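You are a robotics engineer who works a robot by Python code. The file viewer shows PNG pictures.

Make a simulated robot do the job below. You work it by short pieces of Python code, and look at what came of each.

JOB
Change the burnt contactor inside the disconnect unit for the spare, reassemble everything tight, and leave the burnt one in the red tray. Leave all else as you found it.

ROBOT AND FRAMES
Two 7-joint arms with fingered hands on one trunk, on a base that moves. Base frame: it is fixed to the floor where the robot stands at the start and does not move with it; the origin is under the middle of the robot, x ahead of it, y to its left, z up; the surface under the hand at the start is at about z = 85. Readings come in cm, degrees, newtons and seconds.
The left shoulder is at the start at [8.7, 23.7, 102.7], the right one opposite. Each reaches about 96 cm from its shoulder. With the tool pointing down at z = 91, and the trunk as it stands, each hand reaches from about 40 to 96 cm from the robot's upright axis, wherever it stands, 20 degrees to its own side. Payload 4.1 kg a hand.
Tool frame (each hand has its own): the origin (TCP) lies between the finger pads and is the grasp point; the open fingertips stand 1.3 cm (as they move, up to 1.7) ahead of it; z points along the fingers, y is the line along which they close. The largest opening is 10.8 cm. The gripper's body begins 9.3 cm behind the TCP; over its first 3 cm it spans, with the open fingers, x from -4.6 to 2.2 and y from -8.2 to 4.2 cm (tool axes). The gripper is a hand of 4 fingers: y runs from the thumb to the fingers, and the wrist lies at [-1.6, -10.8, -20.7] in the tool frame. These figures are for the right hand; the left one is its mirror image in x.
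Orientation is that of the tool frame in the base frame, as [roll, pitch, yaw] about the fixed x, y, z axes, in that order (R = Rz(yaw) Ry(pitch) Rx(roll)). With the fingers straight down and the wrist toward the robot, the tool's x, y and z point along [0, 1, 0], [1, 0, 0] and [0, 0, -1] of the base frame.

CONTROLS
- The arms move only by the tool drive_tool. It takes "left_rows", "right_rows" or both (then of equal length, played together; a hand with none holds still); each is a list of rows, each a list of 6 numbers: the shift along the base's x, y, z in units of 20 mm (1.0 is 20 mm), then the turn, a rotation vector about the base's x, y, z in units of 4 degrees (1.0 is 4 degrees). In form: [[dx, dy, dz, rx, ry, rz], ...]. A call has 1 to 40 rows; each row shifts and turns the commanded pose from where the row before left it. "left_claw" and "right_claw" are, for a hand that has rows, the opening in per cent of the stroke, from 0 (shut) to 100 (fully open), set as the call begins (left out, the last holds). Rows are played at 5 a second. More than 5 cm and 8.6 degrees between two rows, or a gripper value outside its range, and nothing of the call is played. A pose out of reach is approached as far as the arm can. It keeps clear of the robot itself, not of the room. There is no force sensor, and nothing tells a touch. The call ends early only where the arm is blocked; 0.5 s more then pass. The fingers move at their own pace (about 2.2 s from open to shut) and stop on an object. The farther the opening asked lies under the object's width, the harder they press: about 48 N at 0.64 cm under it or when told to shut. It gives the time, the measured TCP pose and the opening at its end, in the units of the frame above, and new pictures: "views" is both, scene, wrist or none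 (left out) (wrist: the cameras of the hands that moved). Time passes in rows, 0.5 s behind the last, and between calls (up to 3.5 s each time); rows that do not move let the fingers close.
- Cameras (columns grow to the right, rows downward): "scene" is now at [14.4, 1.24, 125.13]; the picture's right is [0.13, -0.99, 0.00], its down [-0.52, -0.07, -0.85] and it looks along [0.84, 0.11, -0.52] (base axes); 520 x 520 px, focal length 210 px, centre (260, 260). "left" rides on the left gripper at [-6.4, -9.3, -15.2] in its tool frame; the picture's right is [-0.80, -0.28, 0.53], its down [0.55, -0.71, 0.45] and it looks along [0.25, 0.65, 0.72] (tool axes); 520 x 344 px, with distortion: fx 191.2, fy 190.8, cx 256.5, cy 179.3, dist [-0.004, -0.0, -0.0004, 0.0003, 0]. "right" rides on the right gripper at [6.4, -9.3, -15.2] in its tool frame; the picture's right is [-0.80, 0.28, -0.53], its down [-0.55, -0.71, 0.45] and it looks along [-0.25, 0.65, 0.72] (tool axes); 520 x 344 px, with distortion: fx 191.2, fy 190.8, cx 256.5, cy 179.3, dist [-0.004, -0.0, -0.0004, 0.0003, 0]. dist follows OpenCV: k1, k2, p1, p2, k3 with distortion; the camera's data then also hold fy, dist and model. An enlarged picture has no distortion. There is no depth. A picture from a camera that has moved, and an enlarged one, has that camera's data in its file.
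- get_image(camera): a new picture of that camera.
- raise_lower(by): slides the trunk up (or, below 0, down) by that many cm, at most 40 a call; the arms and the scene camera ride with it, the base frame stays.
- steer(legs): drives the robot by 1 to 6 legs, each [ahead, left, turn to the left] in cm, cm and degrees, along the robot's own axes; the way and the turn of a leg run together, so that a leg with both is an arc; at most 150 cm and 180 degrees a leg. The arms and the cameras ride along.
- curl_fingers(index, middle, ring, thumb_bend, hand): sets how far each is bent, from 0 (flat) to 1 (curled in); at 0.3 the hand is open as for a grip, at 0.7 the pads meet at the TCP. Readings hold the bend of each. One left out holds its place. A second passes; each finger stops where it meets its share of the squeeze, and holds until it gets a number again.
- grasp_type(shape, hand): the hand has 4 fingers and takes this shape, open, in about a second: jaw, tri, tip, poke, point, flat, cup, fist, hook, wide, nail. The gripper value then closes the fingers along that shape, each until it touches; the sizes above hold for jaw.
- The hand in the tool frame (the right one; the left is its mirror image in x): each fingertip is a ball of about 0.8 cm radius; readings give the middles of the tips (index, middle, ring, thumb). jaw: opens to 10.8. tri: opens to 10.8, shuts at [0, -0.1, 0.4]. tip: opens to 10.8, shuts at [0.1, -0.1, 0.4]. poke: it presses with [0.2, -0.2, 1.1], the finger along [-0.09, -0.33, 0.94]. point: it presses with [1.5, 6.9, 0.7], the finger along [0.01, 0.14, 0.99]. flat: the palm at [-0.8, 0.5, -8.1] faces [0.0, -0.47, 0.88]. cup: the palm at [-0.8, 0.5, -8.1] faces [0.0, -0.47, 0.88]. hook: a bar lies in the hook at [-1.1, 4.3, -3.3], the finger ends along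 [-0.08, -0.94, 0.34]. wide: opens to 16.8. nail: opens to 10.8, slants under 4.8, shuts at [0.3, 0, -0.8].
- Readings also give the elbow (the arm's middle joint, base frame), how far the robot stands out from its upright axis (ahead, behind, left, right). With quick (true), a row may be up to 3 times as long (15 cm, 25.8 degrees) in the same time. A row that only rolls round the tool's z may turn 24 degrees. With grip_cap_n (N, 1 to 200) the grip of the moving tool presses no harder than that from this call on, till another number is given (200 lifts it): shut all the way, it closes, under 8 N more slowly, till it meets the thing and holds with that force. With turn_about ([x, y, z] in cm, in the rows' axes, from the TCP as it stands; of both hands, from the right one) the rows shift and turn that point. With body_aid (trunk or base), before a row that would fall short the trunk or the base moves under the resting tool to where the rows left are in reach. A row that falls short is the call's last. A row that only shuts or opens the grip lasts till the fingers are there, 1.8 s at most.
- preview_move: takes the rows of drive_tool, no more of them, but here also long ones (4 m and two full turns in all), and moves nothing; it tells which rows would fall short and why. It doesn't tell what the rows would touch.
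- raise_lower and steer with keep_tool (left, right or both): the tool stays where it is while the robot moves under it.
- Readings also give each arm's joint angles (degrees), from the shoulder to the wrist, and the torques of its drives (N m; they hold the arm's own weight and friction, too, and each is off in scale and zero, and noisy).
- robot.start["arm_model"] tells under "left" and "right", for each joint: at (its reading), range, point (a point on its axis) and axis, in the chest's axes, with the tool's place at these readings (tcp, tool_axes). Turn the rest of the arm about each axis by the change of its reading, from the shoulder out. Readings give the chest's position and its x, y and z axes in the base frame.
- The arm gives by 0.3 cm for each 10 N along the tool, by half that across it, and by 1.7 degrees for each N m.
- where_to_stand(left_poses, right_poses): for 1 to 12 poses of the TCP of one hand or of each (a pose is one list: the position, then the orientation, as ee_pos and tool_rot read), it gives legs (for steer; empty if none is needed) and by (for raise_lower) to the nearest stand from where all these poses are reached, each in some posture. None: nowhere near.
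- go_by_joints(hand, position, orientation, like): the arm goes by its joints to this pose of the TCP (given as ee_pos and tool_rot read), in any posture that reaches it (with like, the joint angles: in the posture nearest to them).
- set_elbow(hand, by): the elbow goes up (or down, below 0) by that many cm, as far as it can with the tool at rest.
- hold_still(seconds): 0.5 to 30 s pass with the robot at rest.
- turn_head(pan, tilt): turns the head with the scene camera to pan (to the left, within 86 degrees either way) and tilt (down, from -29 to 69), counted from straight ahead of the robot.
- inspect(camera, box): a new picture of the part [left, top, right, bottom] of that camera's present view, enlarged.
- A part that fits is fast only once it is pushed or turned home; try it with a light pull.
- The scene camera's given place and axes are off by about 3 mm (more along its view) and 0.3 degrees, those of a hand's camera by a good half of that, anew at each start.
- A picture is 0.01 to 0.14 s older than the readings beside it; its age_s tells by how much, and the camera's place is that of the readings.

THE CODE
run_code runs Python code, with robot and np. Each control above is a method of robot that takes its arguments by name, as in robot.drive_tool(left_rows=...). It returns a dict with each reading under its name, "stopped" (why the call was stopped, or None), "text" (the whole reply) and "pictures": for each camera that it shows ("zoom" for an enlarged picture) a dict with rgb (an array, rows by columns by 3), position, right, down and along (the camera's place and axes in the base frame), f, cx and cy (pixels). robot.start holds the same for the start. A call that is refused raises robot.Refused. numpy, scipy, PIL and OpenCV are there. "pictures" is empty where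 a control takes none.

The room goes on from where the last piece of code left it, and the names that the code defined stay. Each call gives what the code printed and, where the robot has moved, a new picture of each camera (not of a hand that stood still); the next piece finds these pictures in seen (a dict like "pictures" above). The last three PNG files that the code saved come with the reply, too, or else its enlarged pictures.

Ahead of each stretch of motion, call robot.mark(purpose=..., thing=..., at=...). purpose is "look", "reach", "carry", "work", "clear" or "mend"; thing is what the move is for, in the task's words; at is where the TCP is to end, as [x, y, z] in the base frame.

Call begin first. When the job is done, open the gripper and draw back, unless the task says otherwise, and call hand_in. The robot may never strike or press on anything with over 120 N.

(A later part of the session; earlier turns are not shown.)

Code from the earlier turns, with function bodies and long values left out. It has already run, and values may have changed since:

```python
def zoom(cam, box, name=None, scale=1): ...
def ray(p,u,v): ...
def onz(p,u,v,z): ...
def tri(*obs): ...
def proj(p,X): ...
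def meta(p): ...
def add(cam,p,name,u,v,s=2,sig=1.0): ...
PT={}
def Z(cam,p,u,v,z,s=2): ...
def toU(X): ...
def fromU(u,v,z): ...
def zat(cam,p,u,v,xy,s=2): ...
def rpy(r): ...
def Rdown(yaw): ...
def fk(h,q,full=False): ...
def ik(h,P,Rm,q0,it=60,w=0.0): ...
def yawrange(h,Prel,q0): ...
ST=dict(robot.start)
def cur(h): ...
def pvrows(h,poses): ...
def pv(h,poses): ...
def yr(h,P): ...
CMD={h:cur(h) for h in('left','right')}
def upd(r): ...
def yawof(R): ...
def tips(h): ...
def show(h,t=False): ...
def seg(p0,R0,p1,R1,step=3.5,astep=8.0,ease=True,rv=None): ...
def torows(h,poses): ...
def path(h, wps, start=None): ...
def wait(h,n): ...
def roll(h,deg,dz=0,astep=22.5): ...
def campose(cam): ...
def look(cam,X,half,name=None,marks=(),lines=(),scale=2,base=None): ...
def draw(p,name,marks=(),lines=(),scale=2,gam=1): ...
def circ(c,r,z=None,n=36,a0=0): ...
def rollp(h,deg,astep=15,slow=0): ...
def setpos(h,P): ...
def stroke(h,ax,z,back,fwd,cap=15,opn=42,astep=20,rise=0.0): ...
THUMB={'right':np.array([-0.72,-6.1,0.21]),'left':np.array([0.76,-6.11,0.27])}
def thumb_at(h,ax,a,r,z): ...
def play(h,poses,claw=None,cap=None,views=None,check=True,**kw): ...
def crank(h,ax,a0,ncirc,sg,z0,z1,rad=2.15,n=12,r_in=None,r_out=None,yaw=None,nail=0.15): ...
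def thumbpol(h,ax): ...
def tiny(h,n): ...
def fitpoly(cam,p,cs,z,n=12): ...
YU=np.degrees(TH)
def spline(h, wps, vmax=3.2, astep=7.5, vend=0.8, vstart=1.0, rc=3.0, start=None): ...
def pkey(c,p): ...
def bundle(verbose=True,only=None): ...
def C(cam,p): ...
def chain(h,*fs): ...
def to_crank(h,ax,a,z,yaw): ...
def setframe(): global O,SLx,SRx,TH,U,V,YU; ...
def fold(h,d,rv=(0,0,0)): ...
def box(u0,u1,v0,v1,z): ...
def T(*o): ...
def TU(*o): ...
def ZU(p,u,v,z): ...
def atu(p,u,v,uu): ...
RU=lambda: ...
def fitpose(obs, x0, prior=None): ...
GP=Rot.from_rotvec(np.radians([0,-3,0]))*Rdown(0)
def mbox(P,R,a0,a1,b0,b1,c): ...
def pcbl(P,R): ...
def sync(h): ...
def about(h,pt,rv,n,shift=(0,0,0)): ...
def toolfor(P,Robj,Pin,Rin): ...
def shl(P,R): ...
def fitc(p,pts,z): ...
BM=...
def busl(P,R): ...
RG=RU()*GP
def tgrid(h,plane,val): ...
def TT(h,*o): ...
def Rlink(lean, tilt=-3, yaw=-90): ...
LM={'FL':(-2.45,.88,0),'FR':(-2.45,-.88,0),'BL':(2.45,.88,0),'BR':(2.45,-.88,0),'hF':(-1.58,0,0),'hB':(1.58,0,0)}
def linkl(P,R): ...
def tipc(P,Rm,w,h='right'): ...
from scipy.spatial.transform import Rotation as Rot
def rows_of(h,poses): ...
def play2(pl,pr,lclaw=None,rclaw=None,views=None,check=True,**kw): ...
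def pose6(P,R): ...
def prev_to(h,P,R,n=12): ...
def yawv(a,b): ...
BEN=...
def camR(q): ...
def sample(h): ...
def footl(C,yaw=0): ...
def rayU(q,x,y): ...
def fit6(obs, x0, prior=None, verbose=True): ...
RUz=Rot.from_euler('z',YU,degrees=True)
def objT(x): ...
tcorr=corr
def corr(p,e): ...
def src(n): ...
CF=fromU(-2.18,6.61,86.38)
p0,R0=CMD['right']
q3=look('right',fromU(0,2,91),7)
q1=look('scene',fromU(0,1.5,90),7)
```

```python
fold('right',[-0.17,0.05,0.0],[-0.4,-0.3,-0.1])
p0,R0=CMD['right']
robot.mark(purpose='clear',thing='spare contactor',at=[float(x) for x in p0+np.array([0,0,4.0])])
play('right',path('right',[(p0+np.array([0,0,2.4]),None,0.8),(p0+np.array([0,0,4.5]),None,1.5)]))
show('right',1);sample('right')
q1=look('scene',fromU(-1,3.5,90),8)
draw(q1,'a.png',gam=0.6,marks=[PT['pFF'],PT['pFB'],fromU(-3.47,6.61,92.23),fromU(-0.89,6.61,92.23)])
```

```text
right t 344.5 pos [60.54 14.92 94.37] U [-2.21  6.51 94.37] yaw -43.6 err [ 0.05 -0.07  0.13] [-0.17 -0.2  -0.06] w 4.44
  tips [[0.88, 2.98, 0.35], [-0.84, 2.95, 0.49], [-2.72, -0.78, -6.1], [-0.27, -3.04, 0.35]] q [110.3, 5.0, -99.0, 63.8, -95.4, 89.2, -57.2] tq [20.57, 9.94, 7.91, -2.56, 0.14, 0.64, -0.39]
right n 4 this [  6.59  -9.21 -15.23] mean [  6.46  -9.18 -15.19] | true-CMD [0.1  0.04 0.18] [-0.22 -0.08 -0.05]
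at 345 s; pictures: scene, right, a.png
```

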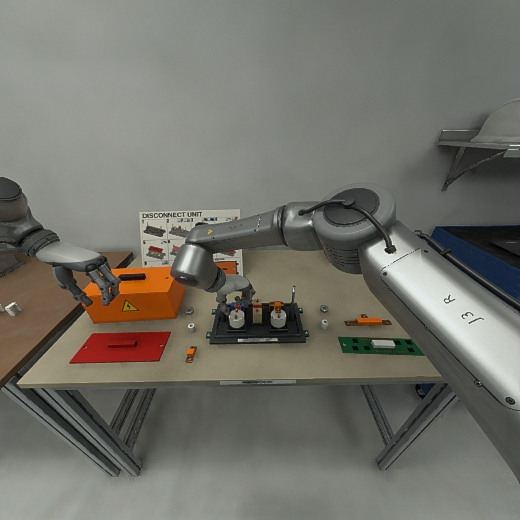

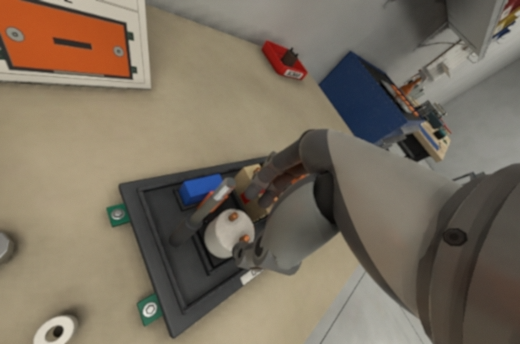

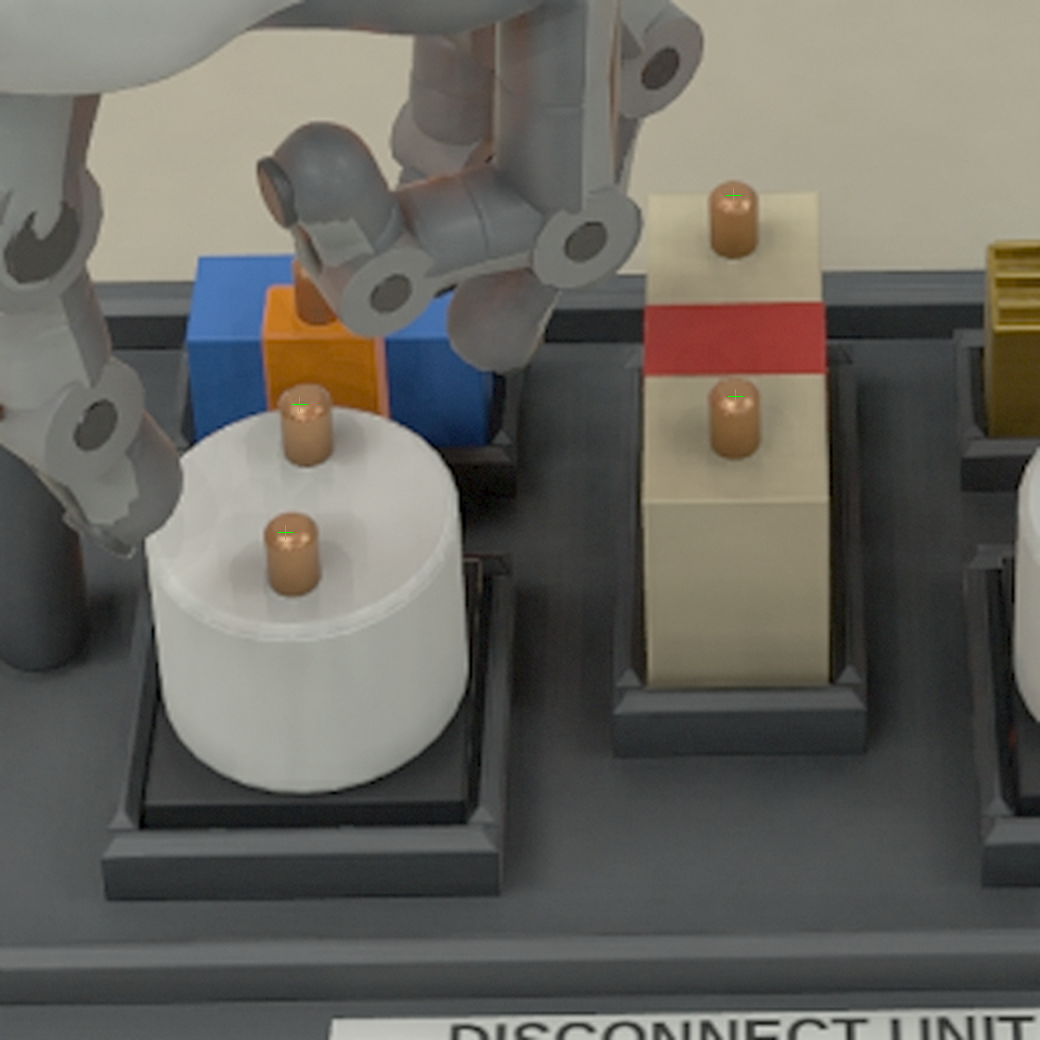

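```python
src('fk');src('ik')
AM=robot.start['arm_model']
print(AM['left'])
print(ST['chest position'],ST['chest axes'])
p,R=cur('left');g1=look('scene',p+np.array([0,8,12]),22,'a.png')
```

```text
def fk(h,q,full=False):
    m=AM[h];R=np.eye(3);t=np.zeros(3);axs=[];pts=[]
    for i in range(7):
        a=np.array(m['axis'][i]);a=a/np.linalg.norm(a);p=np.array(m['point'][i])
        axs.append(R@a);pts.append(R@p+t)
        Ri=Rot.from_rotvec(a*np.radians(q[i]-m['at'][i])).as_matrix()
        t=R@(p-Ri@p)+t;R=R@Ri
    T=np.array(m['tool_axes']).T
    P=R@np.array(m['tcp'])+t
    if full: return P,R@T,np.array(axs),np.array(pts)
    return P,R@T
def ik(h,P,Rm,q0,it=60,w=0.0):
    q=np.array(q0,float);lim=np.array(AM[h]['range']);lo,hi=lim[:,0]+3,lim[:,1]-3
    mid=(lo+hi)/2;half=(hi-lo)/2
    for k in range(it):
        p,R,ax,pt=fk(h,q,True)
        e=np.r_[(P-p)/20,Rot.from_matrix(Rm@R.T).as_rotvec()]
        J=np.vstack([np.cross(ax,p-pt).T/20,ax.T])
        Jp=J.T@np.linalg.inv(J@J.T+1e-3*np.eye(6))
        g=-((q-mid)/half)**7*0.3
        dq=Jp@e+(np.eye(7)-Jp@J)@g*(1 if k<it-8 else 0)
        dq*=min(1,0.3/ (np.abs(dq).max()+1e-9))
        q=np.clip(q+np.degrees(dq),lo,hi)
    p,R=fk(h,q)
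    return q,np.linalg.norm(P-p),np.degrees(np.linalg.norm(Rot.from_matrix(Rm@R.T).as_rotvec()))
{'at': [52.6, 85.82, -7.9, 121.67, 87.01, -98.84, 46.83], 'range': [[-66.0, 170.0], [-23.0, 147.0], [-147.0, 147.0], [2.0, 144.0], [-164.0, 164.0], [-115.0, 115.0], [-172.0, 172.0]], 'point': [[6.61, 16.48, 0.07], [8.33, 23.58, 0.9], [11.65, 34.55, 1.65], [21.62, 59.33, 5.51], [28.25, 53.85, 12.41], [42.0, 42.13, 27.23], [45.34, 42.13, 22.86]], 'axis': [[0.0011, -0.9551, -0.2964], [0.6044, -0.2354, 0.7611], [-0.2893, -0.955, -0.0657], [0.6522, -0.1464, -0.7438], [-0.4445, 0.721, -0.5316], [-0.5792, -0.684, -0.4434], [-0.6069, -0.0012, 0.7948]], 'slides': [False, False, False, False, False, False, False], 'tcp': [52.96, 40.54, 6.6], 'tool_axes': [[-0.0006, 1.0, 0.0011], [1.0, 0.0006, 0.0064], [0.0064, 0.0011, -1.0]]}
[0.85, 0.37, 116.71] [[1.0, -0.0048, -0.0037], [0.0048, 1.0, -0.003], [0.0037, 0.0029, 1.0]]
at 345 s; pictures: a.png
```

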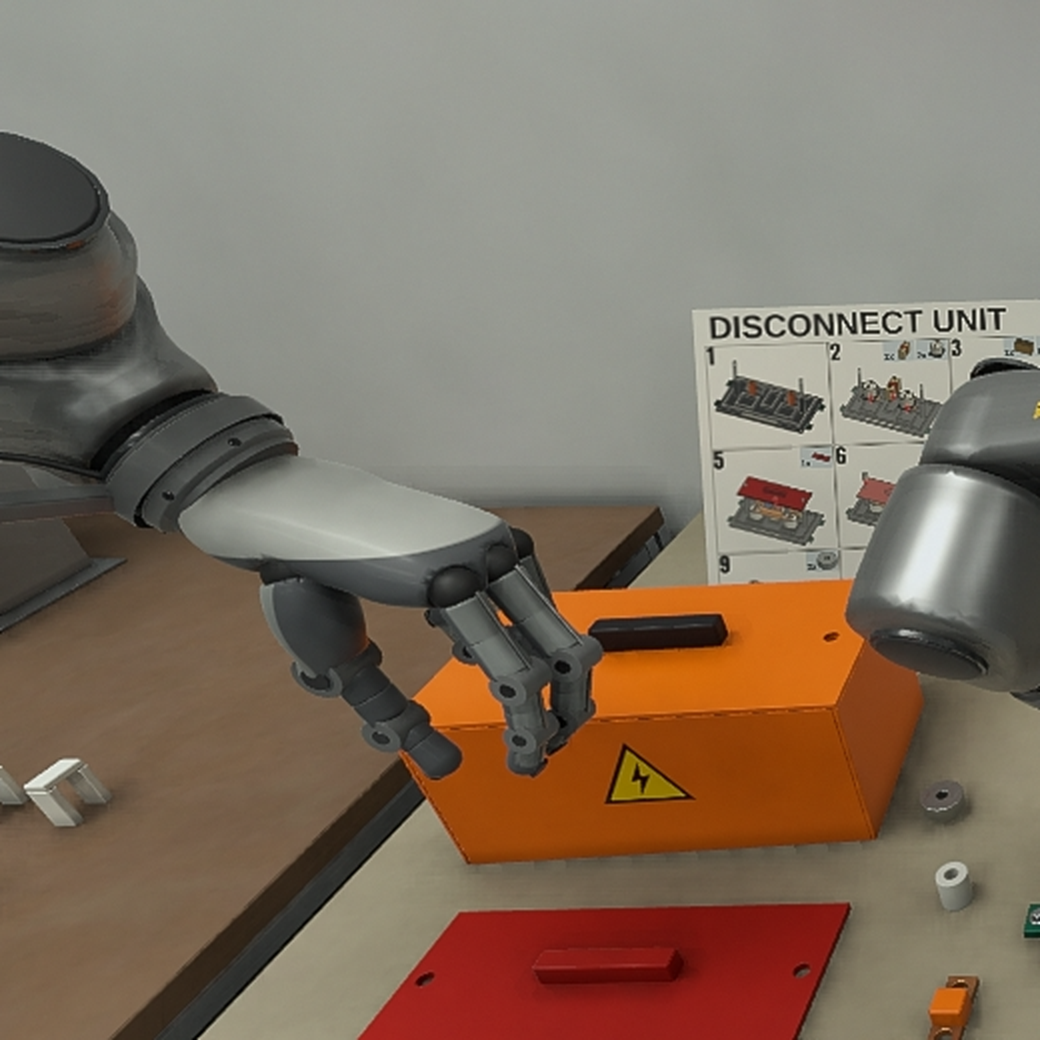

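```python
CH=np.array(ST['chest position']);CA=np.array(ST['chest axes']).T
def arm(h,q):
    P,R,ax,pt=fk(h,q,True);return CH+CA@P,ax@CA.T,CH+pt@CA.T
def ring(c,a,r,n=24):
    e1=np.cross(a,[0,0,1.]);e1/=np.linalg.norm(e1);e2=np.cross(a,e1)
    return np.array([c+r*(np.cos(t)*e1+np.sin(t)*e2) for t in np.linspace(0,2*np.pi,n+1)])
P,ax,pt=arm('right',ST['right_joint angles']);print(P,ax[5],pt[5])
L=[ring(pt[5]+ax[5]*s,ax[5],4.5) for s in(-6,0,6)]
g1=look('scene',pt[5],18,'a.png',marks=[pt[5]+ax[5]*s for s in(-6,0,6)],lines=L)
Lk=BEN['link'][0]
for lean in (12,16,20):
    Rl=Rlink(lean,0,-91.8);Pk_=Lk+np.array([0,0,0.56])-Rl.apply([0,0,0.4])
    q,e,a=ik('left',CA.T@(Pk_-CH),CA.T@Rl.as_matrix(),ST['left_joint angles'])
    P,ax,pt=arm('left',q)
    print(lean,np.round(q),e,'wrist',toU(pt[5]),'axis6',RUz.inv().apply(ax[5]),'elbow',toU(pt[3]))
P,ax,pt=arm('left',ST['left_joint angles']);print('now',toU(pt[5]),RUz.inv().apply(ax[5]))
g2=look('scene',pt[5],18,'b.png',marks=[pt[5]+ax[5]*s for s in(-6,0,6)],lines=[ring(pt[5]+ax[5]*s,ax[5],4.5) for s in(-6,0,6)])
```

```text
[60.22 14.84 94.66] [-0.85  0.07 -0.53] [ 50.71  21.15 115.09]
12 [ 53.  77. -61. 117. 116. -57. -40.] 2.1316282072803006e-14 wrist [ -5.19  29.93 106.53] axis6 [-0.68 -0.49  0.54] elbow [-28.72  53.27 115.49]
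16 [ 51.  74. -57. 114. 118. -63. -40.] 1.464821375527116e-14 wrist [ -3.8   29.93 106.04] axis6 [-0.65 -0.49  0.59] elbow [-28.25  52.74 113.78]
20 [ 49.  72. -53. 110. 120. -68. -39.] 3.117493601007525e-14 wrist [ -2.44  29.93 105.45] axis6 [-0.62 -0.48  0.63] elbow [-27.76  52.1  112.13]
now [ -8.61  51.19 125.31] [-0.29 -0.68  0.67]
at 345 s; pictures: a.png, b.png
```

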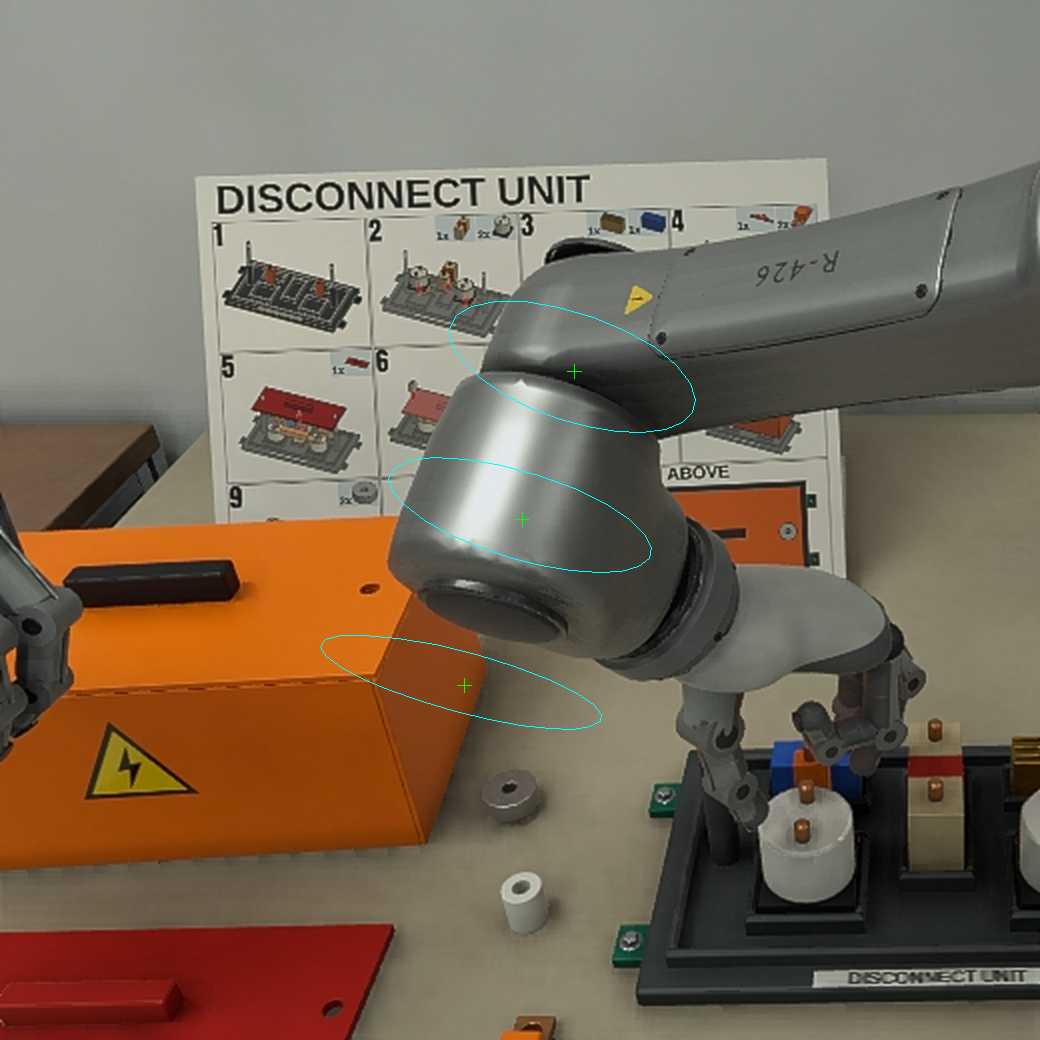

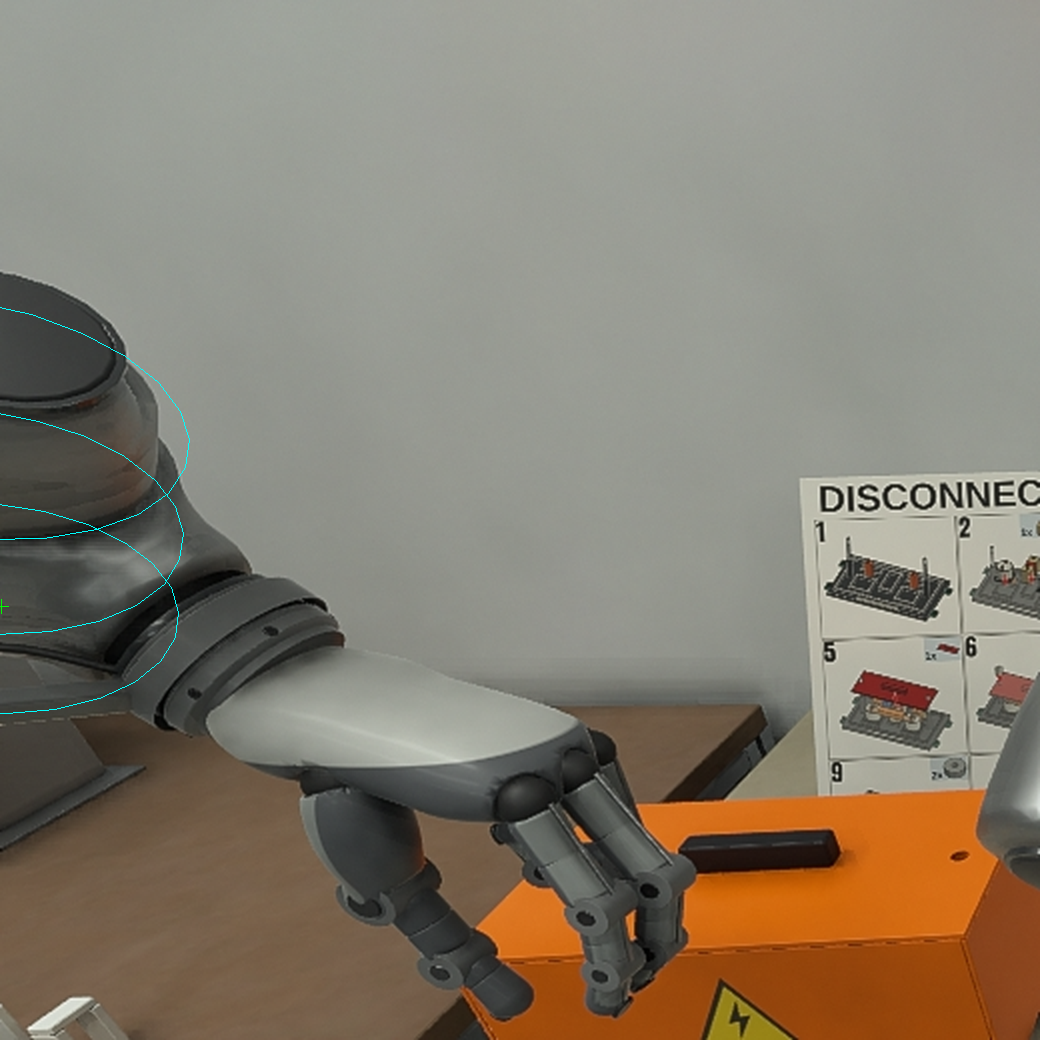

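```python
sample('left')
Lk=BEN['link'][0]
RLb=Rlink(20,0,-91.8);PLb=Lk+np.array([0,0,0.6])-RLb.apply([0,0,0.4])
robot.mark(purpose='reach',thing='left link',at=list(map(float,PLb)))
upd(robot.grasp_type(shape='tip',hand='left'))
show('left',1)
fold('left',[-0.22,0.0,0.03])
Bb,yb=BEN['bus'];RGb=Rot.from_euler('z',yb,degrees=True)*RG
p0,R0=CMD['right']
pr=spline('right',[(np.array([p0[0],p0[1],102.5]),R0),(fromU(-4,-8,105),YU-22),(fromU(-1.5,-32,102),RGb),(Bb+np.array([0,0,4.0]),RGb)],vmax=3.5,vend=0.7,rc=4)
pl=spline('left',[(fromU(-13,27,100),Rlink(14,0,-90)),(PLb+np.array([0,0,7.0]),RLb),(PLb+np.array([0,0,2.6]),RLb)],vmax=2.0,vend=0.6,rc=3)
pl=[CMD['left']]*(len(pr)-len(pl))+pl
print(len(pl),len(pr))
for (a,_),(b,_) in zip(pl,pr): print(np.round(toU(a),1),np.round(toU(b),1))
print(robot.preview_move(left_rows=rows_of('left',pl),right_rows=rows_of('right',pr))['text'])
```

```text
left n 2 this [ -6.32  -9.18 -15.17] mean [ -6.32  -9.18 -15.17] | true-CMD [-0.34 -0.02  0.14] [0.02 0.11 0.35]
left t 345.4 pos [ 47.04  44.62 106.15] U [-11.45  37.8  106.15] yaw -76.0 err [-0.34 -0.03  0.15] [-0.05 -0.    0.36] w 10.11
  tips [[-0.19, 6.16, 0.28], [1.04, -0.45, -4.82], [2.65, -0.68, -5.97], [0.67, -6.0, 0.27]] q [78.6, 105.4, -75.1, 104.2, 149.2, -74.7, -63.6] tq [10.86, 6.43, 9.3, -3.19, 0.18, 0.19, 0.03]
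22 22
[-11.3  37.8 106. ] [-2.3  6.6 95.2]
[-11.3  37.8 106. ] [-2.3  6.6 96.8]
[-11.3  37.8 106. ] [-2.3  6.6 99.1]
[-11.3  37.8 106. ] [ -2.3   5.8 101.4]
[-11.3  37.8 106. ] [ -2.6   3.6 103. ]
[-11.3  37.8 106. ] [ -3.    0.3 103.6]
[-11.5  37.  105.6] [ -3.4  -3.1 104.2]
[-11.7  35.6 104.8] [ -3.7  -6.5 104.6]
[-11.9  33.9 103.8] [ -3.7  -9.9 104.7]
[-12.2  32.2 102.9] [ -3.4 -13.4 104.3]
[-12.5  30.5 101.9] [ -3.1 -16.8 103.9]
[-12.7  28.8 101. ] [ -2.7 -20.2 103.5]
[-12.8  27.2 100. ] [ -2.4 -23.6 103. ]
[-12.7  25.6  98.8] [ -2.  -27.1 102.6]
[-12.4  24.   97.6] [ -1.7 -30.3 101.9]
[-12.1  22.5  96.4] [ -1.4 -32.5 100. ]
[-11.7  21.   95.2] [ -1.3 -33.9  97.2]
[-11.5  19.8  93.9] [ -1.2 -34.8  94.7]
[-11.4  19.2  92.2] [ -1.1 -35.6  92.7]
[-11.4  19.2  90.7] [ -1.1 -36.2  91.3]
[-11.4  19.2  89.9] [ -1.  -36.5  90.4]
[-11.4  19.2  89.3] [ -1.  -36.8  89.7]
every row is in reach
left fingertips at the last pose, as now bent (base frame): [[50.1, 19.9, 89.2], [52.1, 26.8, 93.6], [54.1, 27.4, 94.1], [49.5, 32.2, 88.9]]
right fingertips at the last pose, as now bent (base frame): [[70.7, -26.5, 89.4], [71.0, -28.2, 89.3], [67.1, -30.6, 95.6], [64.8, -28.5, 89.2]]
at 346 s; pictures: scene, left
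```

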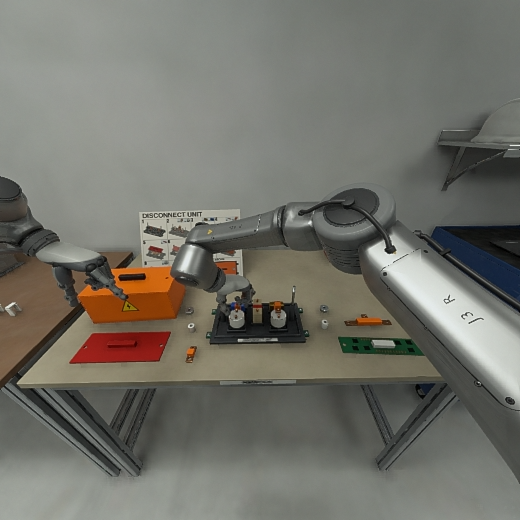

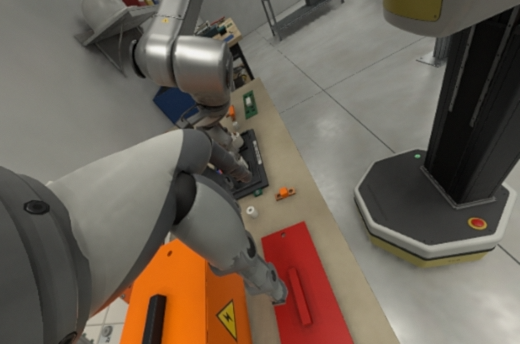

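```python
play2(pl,pr,lclaw=27,rclaw=25)
show('left',1);show('right',1);sample('left');sample('right')
RLk=RUz*Rot.from_euler('z',-1.8,degrees=True)
def tipw(h,P=None,R=None):
    if P is None: P,R=CMD[h]
    return P+R.apply(np.array(ST[h+'_fingertips']))
t=tipw('left')
qa=look('scene',Lk+np.array([0,0,2.0]),6,'a.png',marks=[t[0],t[3]],lines=linkl(Lk,RLk))
qb=look('left',Lk+np.array([0,0,1.5]),6,'b.png',marks=[t[0],t[3]],lines=linkl(Lk,RLk))
qc=look('scene',fromU(-1,3.5,90),8)
draw(qc,'c.png',gam=0.6,marks=[PT['pFF'],PT['pFB'],PT['pLP'],fromU(-3.42,6.55,92.23),fromU(-0.84,6.55,92.23)])
```

```text
left t 351.1 pos [49.73 26.   89.33] U [-11.37  18.99  89.33] yaw -83.4 err [ 0.   -0.16  0.01] [0.13 0.13 0.27] w 3.0
  tips [[-0.03, 2.21, 0.43], [0.89, -0.44, -5.14], [2.69, -0.67, -6.01], [0.15, -2.26, 0.32]] q [71.6, 77.8, -80.5, 111.6, 132.8, -57.3, -46.2] tq [17.46, 8.28, 9.37, -0.58, 0.15, 0.11, 0.07]
right t 351.1 pos [ 67.83 -27.79  89.81] U [ -0.93 -36.8   89.81] yaw 8.4 err [ 0.08 -0.02  0.07] [ 0.03 -0.2   0.06] w 2.69
  tips [[0.91, 2.07, 0.44], [-0.99, 2.14, 0.46], [-2.68, -0.82, -5.99], [-0.1, -2.14, 0.28]] q [89.4, 70.1, -102.5, 96.7, -114.3, 34.9, -124.7] tq [19.54, 5.26, 10.9, -0.93, 0.38, -0.25, -0.3]
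left n 3 this [ -6.5   -9.22 -15.06] mean [ -6.38  -9.19 -15.13] | true-CMD [-0.11 -0.14 -0.01] [0.15 0.09 0.35]
right n 5 this [  6.53  -9.47 -14.97] mean [  6.47  -9.24 -15.14] | true-CMD [-0.17  0.01 -0.13] [ 0.08 -0.14 -0.02]
at 351 s; pictures: scene, right, left, a.png, b.png, c.png
```

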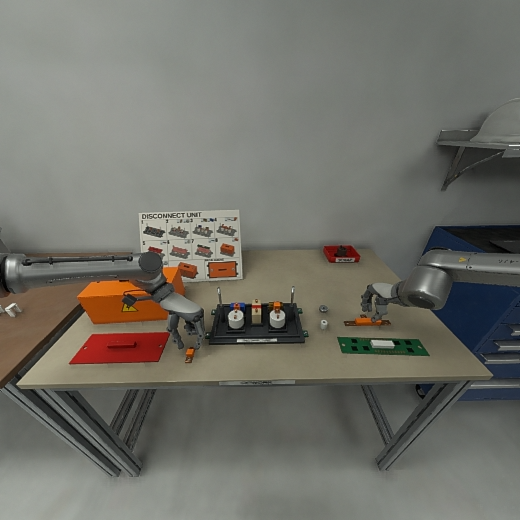

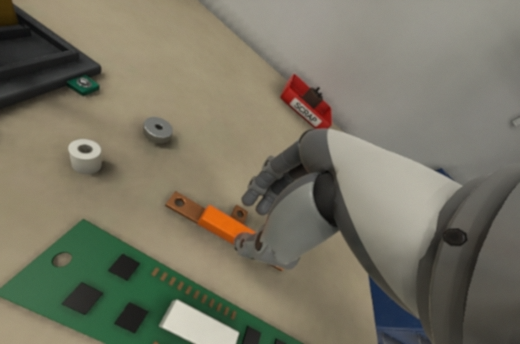

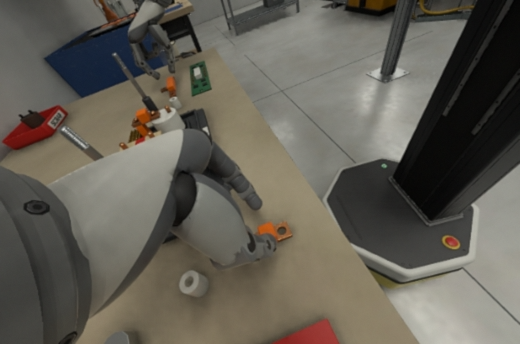

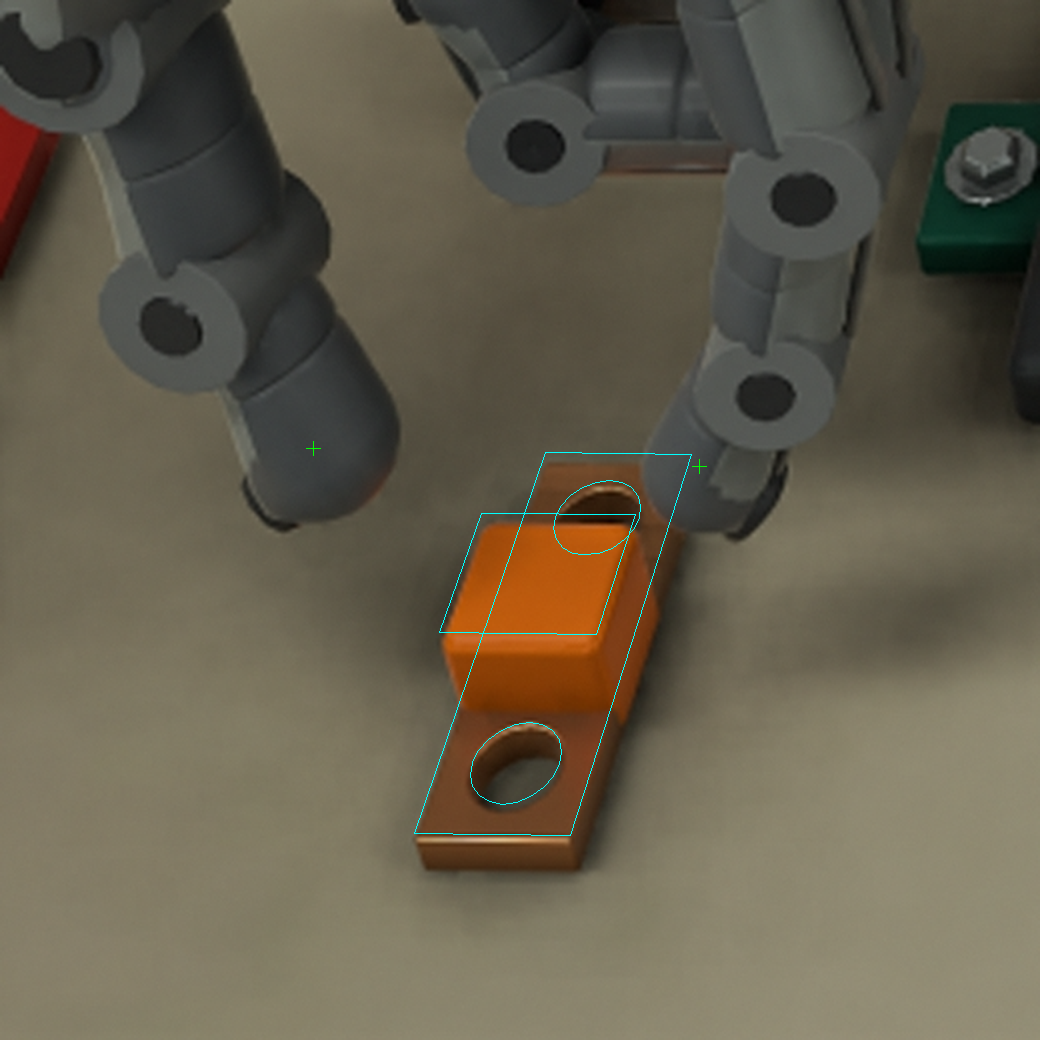

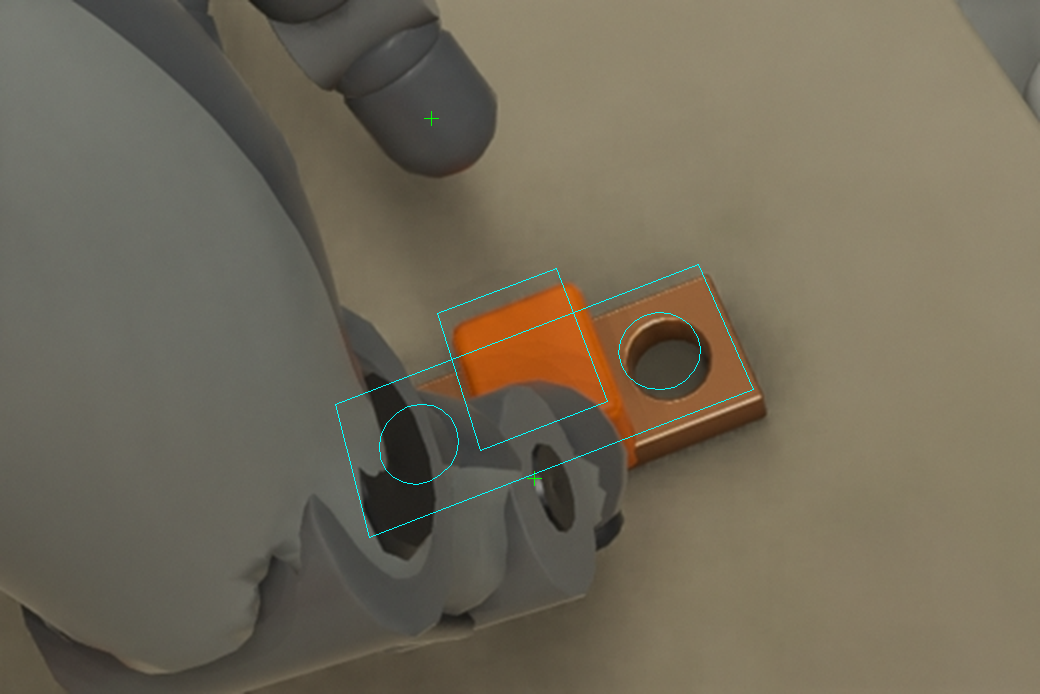

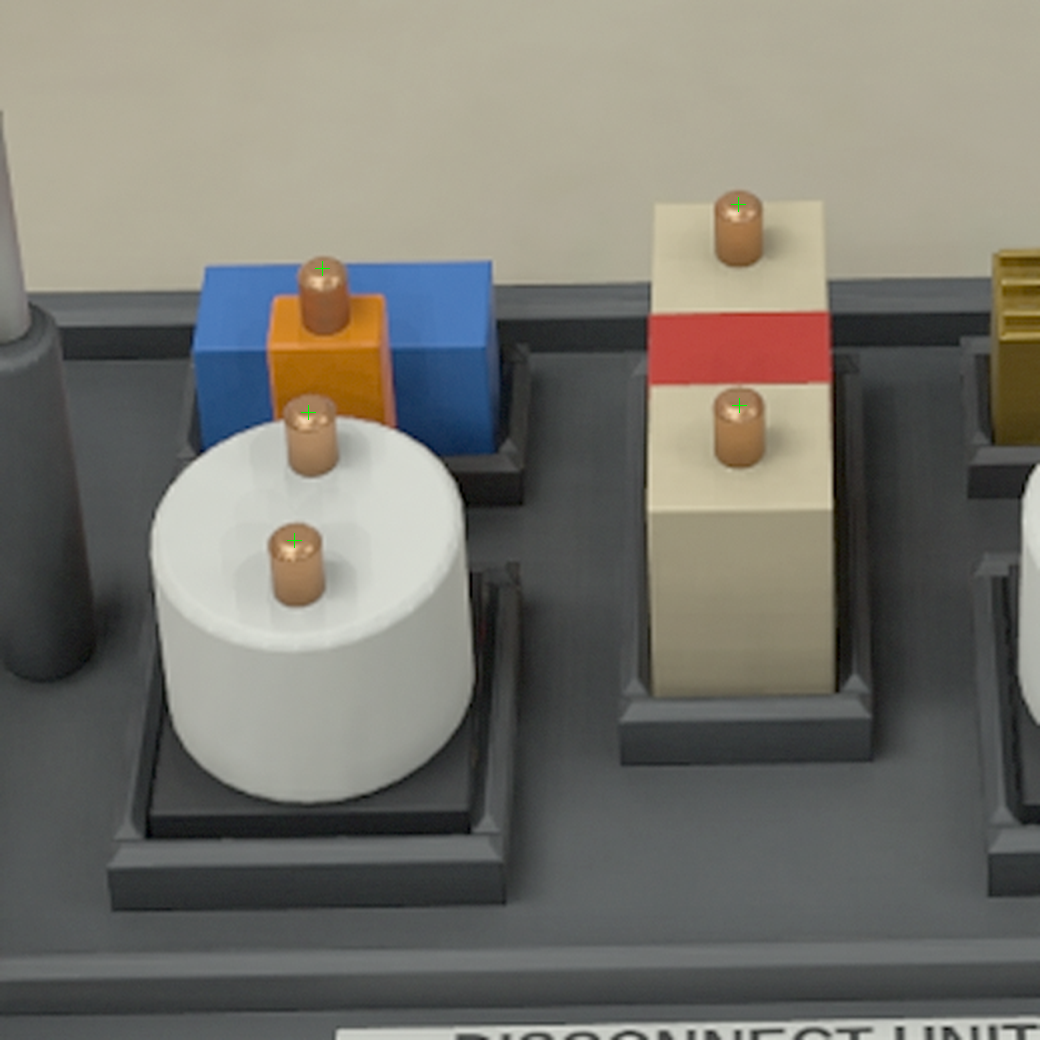

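```python
fold('left',[-0.05,-0.14,0.0],[0.1,0.1,0.3])
Lk=fromU(-11.56,19.17,85.74)
PLb=Lk+np.array([0,0,0.58])-RLb.apply([0.06,0,0.39])
play('left',spline('left',[(PLb,RLb)],vend=0.4,vstart=0.7,vmax=0.9));show('left',1)
play('left',wait('left',5),claw=0,cap=12);show('left',1);sample('left')
t=tipw('left');print([np.round(toU(x),2) for x in t[[0,3]]])
qa=look('scene',Lk+np.array([0,0,1.0]),5,'a.png',marks=[t[0],t[3]],lines=linkl(Lk,RLk))
qb=look('left',Lk+np.array([0,0,1.0]),5,'b.png',marks=[t[0],t[3]],lines=linkl(Lk,RLk))
```

```text
left t 352.4 pos [49.47 26.29 86.73] U [-11.59  19.31  86.73] yaw -83.7 err [-0.13  0.12  0.02] [ 0.13  0.13 -0.03] w 3.0
  tips [[-0.03, 2.21, 0.43], [0.89, -0.44, -5.14], [2.69, -0.67, -6.01], [0.15, -2.26, 0.32]] q [70.3, 76.4, -82.5, 110.3, 132.3, -55.8, -48.8] tq [17.66, 8.49, 8.72, -0.36, 0.07, 0.16, 0.01]
left t 354.6 pos [49.47 26.29 86.72] U [-11.59  19.31  86.72] yaw -83.7 err [-0.13  0.12  0.01] [ 0.13  0.13 -0.03] w 1.63
  tips [[-0.22, 1.24, 0.4], [0.85, -0.32, -6.34], [2.73, -0.44, -6.99], [0.03, -1.71, 0.22]] q [70.3, 76.4, -82.5, 110.3, 132.3, -55.8, -48.8] tq [18.09, 8.31, 9.2, -0.61, 0.11, 0.07, 0.09]
left n 4 this [ -6.46  -9.16 -15.23] mean [ -6.4   -9.19 -15.16] | true-CMD [-0.17  0.09  0.11] [ 0.11  0.17 -0.08]
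[array([-11.86,  17.94,  86.42]), array([-11.48,  20.88,  86.47])]
at 355 s; pictures: scene, left, a.png, b.png
```

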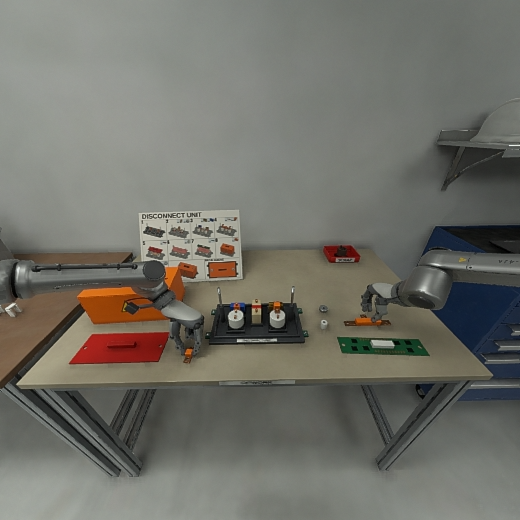

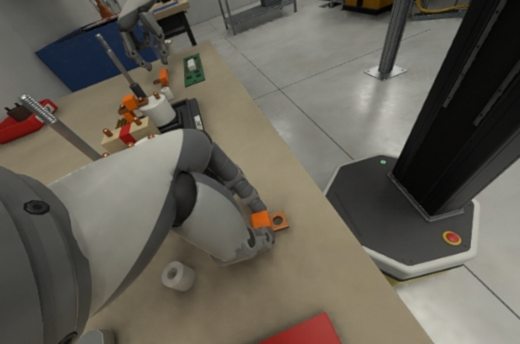

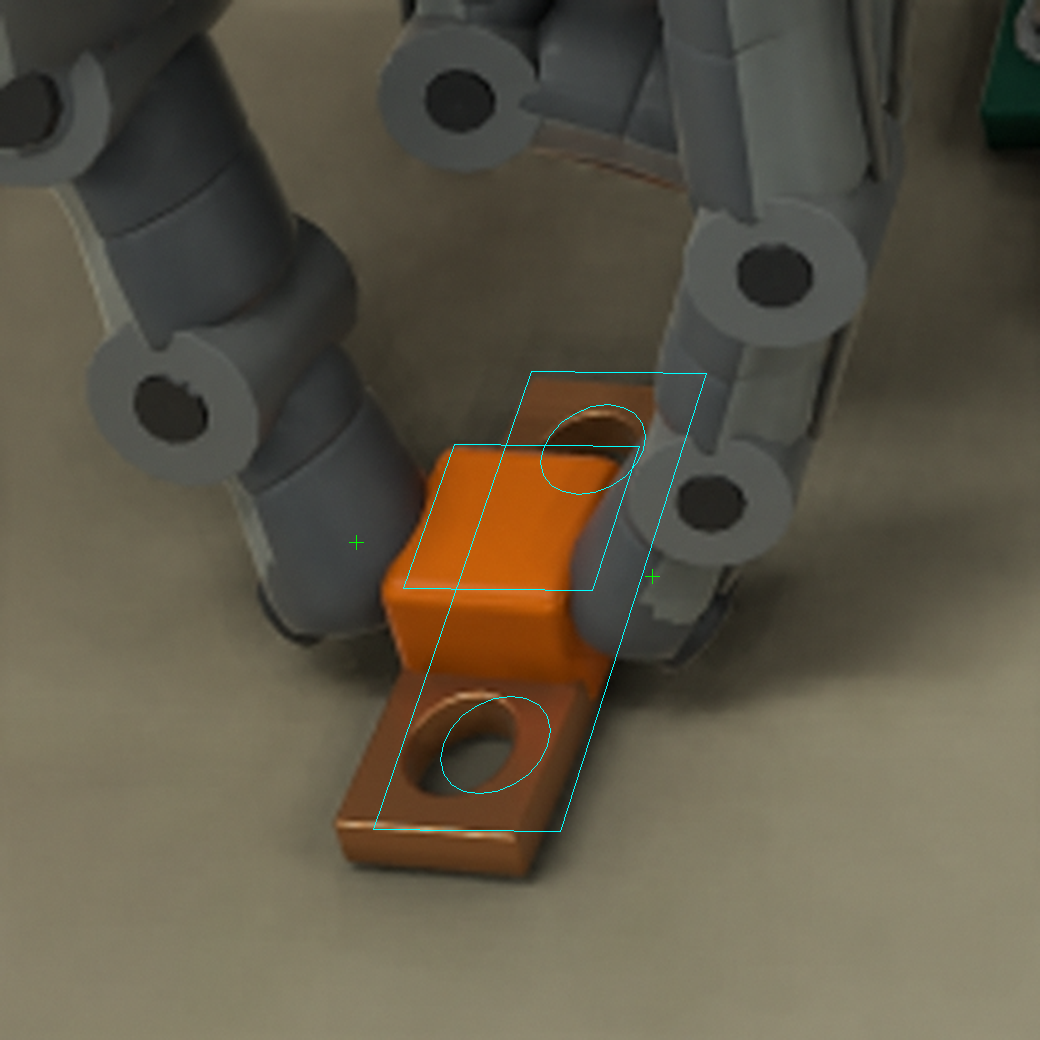

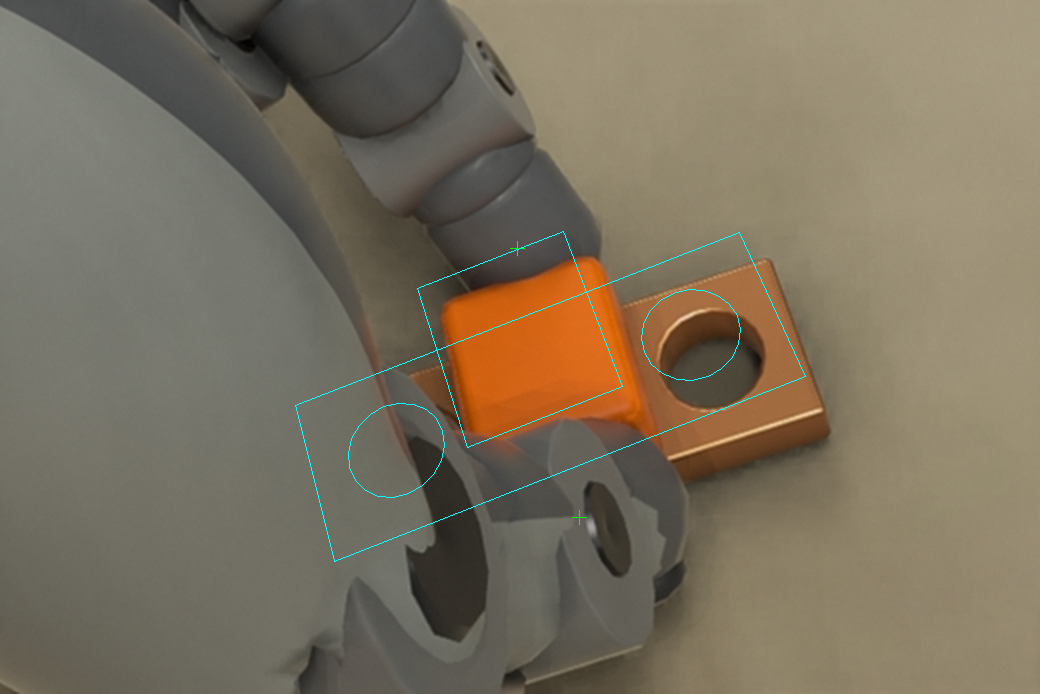

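```python
xl=fit6([(qa,337,822,LM['FL']),(qa,517,834,LM['FR']),(qa,349,864,LM['FL0']),(qa,529,878,LM['FR0']),(qa,461,744,LM['hF']),(qa,532,377,LM['BL']),(qb,823,409,LM['FL']),(qb,768,259,LM['FR']),(qb,711,359,LM['hF']),(qb,831,435,LM['FL0'])],[-11.5,19.3,85.74,0,0,-5],prior=[1,1,1,5,5,10])
LKT=np.array([0.79,6.56,91.77,0,0,1.4])
def lift(x,dz,du=0,dv=0): y=np.array(x,float);y[:3]+=[du,dv,dz];return y
Bl=CMD['left']
wh=tcorr('left',xl,lift(LKT,1.7))
print(toU(wh[0]))
robot.mark(purpose='carry',thing='left link',at=[float(v) for v in tcorr('left',xl,LKT)[0]])
ps=spline('left',[(Bl[0]+np.array([0,0,5.0]),Bl[1]),(fromU(-9.5,7,98.8),wh[1]),(fromU(0.9,4.8,98.8),wh[1]),(wh[0]+np.array([0,0,1.5]),wh[1]),wh],vmax=2.6,vstart=0.5,vend=0.5,rc=2.5)
for q,Q in ps: print(np.round(toU(q),1),end=' ')
print(robot.preview_move(left_rows=rows_of('left',ps))['text'])
```

```text
pose [-11.62  19.37  85.73  -1.1    1.41  -6.  ] sd [0.01 0.02 0.03 1.24 0.63 0.37] res [0.05 0.05 0.03 0.02 0.04 0.01 0.03 0.06 0.04 0.04]
[ 0.92  6.36 94.45]
[-11.5  19.2  87.2] [-11.5  19.2  88.2] [-11.5  19.1  89.8] [-11.4  18.4  91.7] [-11.1  16.6  93.2] [-10.7  14.3  94.5] [-10.3  12.1  95.8] [-10.    9.9  97.1] [-9.4  7.9 98.3] [-7.7  6.7 98.8] [-5.2  6.1 98.8] [-2.6  5.6 98.8] [-0.2  5.1 98.8] [ 0.9  5.4 97.6] [ 0.9  6.2 96.1] [ 0.9  6.4 94.9] [ 0.9  6.4 94.4] every row is in reach
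left fingertips at the last pose, as now bent (base frame): [[63.6, 13.9, 94.2], [66.3, 16.2, 100.2], [68.1, 16.8, 100.3], [63.1, 16.9, 94.3]]
at 355 s; pictures: scene
```

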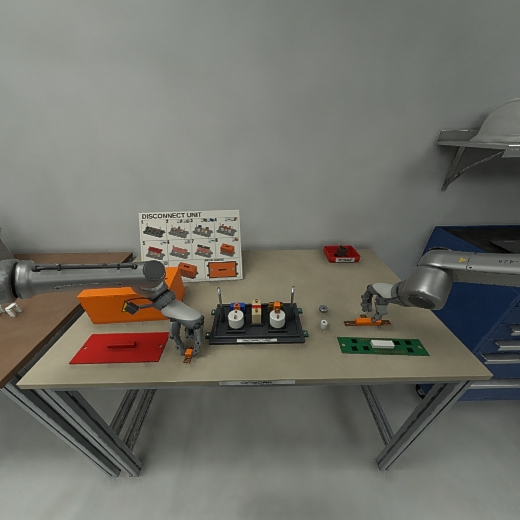

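```python
def intool(h,*o):
    X,e=T(*o);p,R=CMD[h];return R.inv().apply(X-p)
IP=intool('left',(qa,171,408),(qb,607,528));MCP=intool('left',(qa,15,105),(qb,455,540));print(IP,MCP)
for nm,(P_,R_) in dict(hover=wh,seat=tcorr('left',xl,LKT)).items():
    print(nm,'IP cap',toU(P_+R_.apply(IP)),'MCP cap',toU(P_+R_.apply(MCP)))
```

```text
[-1.04 -2.91 -1.9 ] [-1.37 -3.99 -5.19]
hover IP cap [ 0.26  9.2  96.6 ] MCP cap [ 0.89 10.32 99.83]
seat IP cap [ 0.26  9.2  94.9 ] MCP cap [ 0.89 10.32 98.13]
at 355 s; pictures: none, as the robot has not moved
```

```python
play('left',ps);show('left',1);sample('left')
Pq,Rq=objT(lift(LKT,1.7))
pins=[fromU(-0.79,6.52,92.23),PT['pLP']]
qa=look('scene',fromU(0.8,7.2,93.6),5,'a.png',marks=pins,lines=linkl(Pq,Rq))
qb=look('left',fromU(0.8,6.6,93.6),5,'b.png',marks=pins,lines=linkl(Pq,Rq))
```

```text
left t 358.5 pos [63.62 15.41 94.57] U [ 0.91  6.57 94.57] yaw -76.5 err [-0.04  0.21  0.12] [ 0.01  0.04 -0.16] w 1.44
  tips [[-0.13, 1.35, 0.38], [0.85, -0.32, -6.34], [2.68, -0.57, -7.2], [-0.02, -1.58, 0.33]] q [81.9, 58.0, -78.9, 89.6, 130.8, -60.3, -33.9] tq [23.52, 6.9, 10.64, -1.5, -0.02, 0.21, 0.03]
left n 5 this [ -6.51  -9.09 -15.21] mean [ -6.42  -9.17 -15.17] | true-CMD [-0.08  0.15  0.19] [ 0.09 -0.   -0.15]
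at 358 s; pictures: scene, left, a.png, b.png
```

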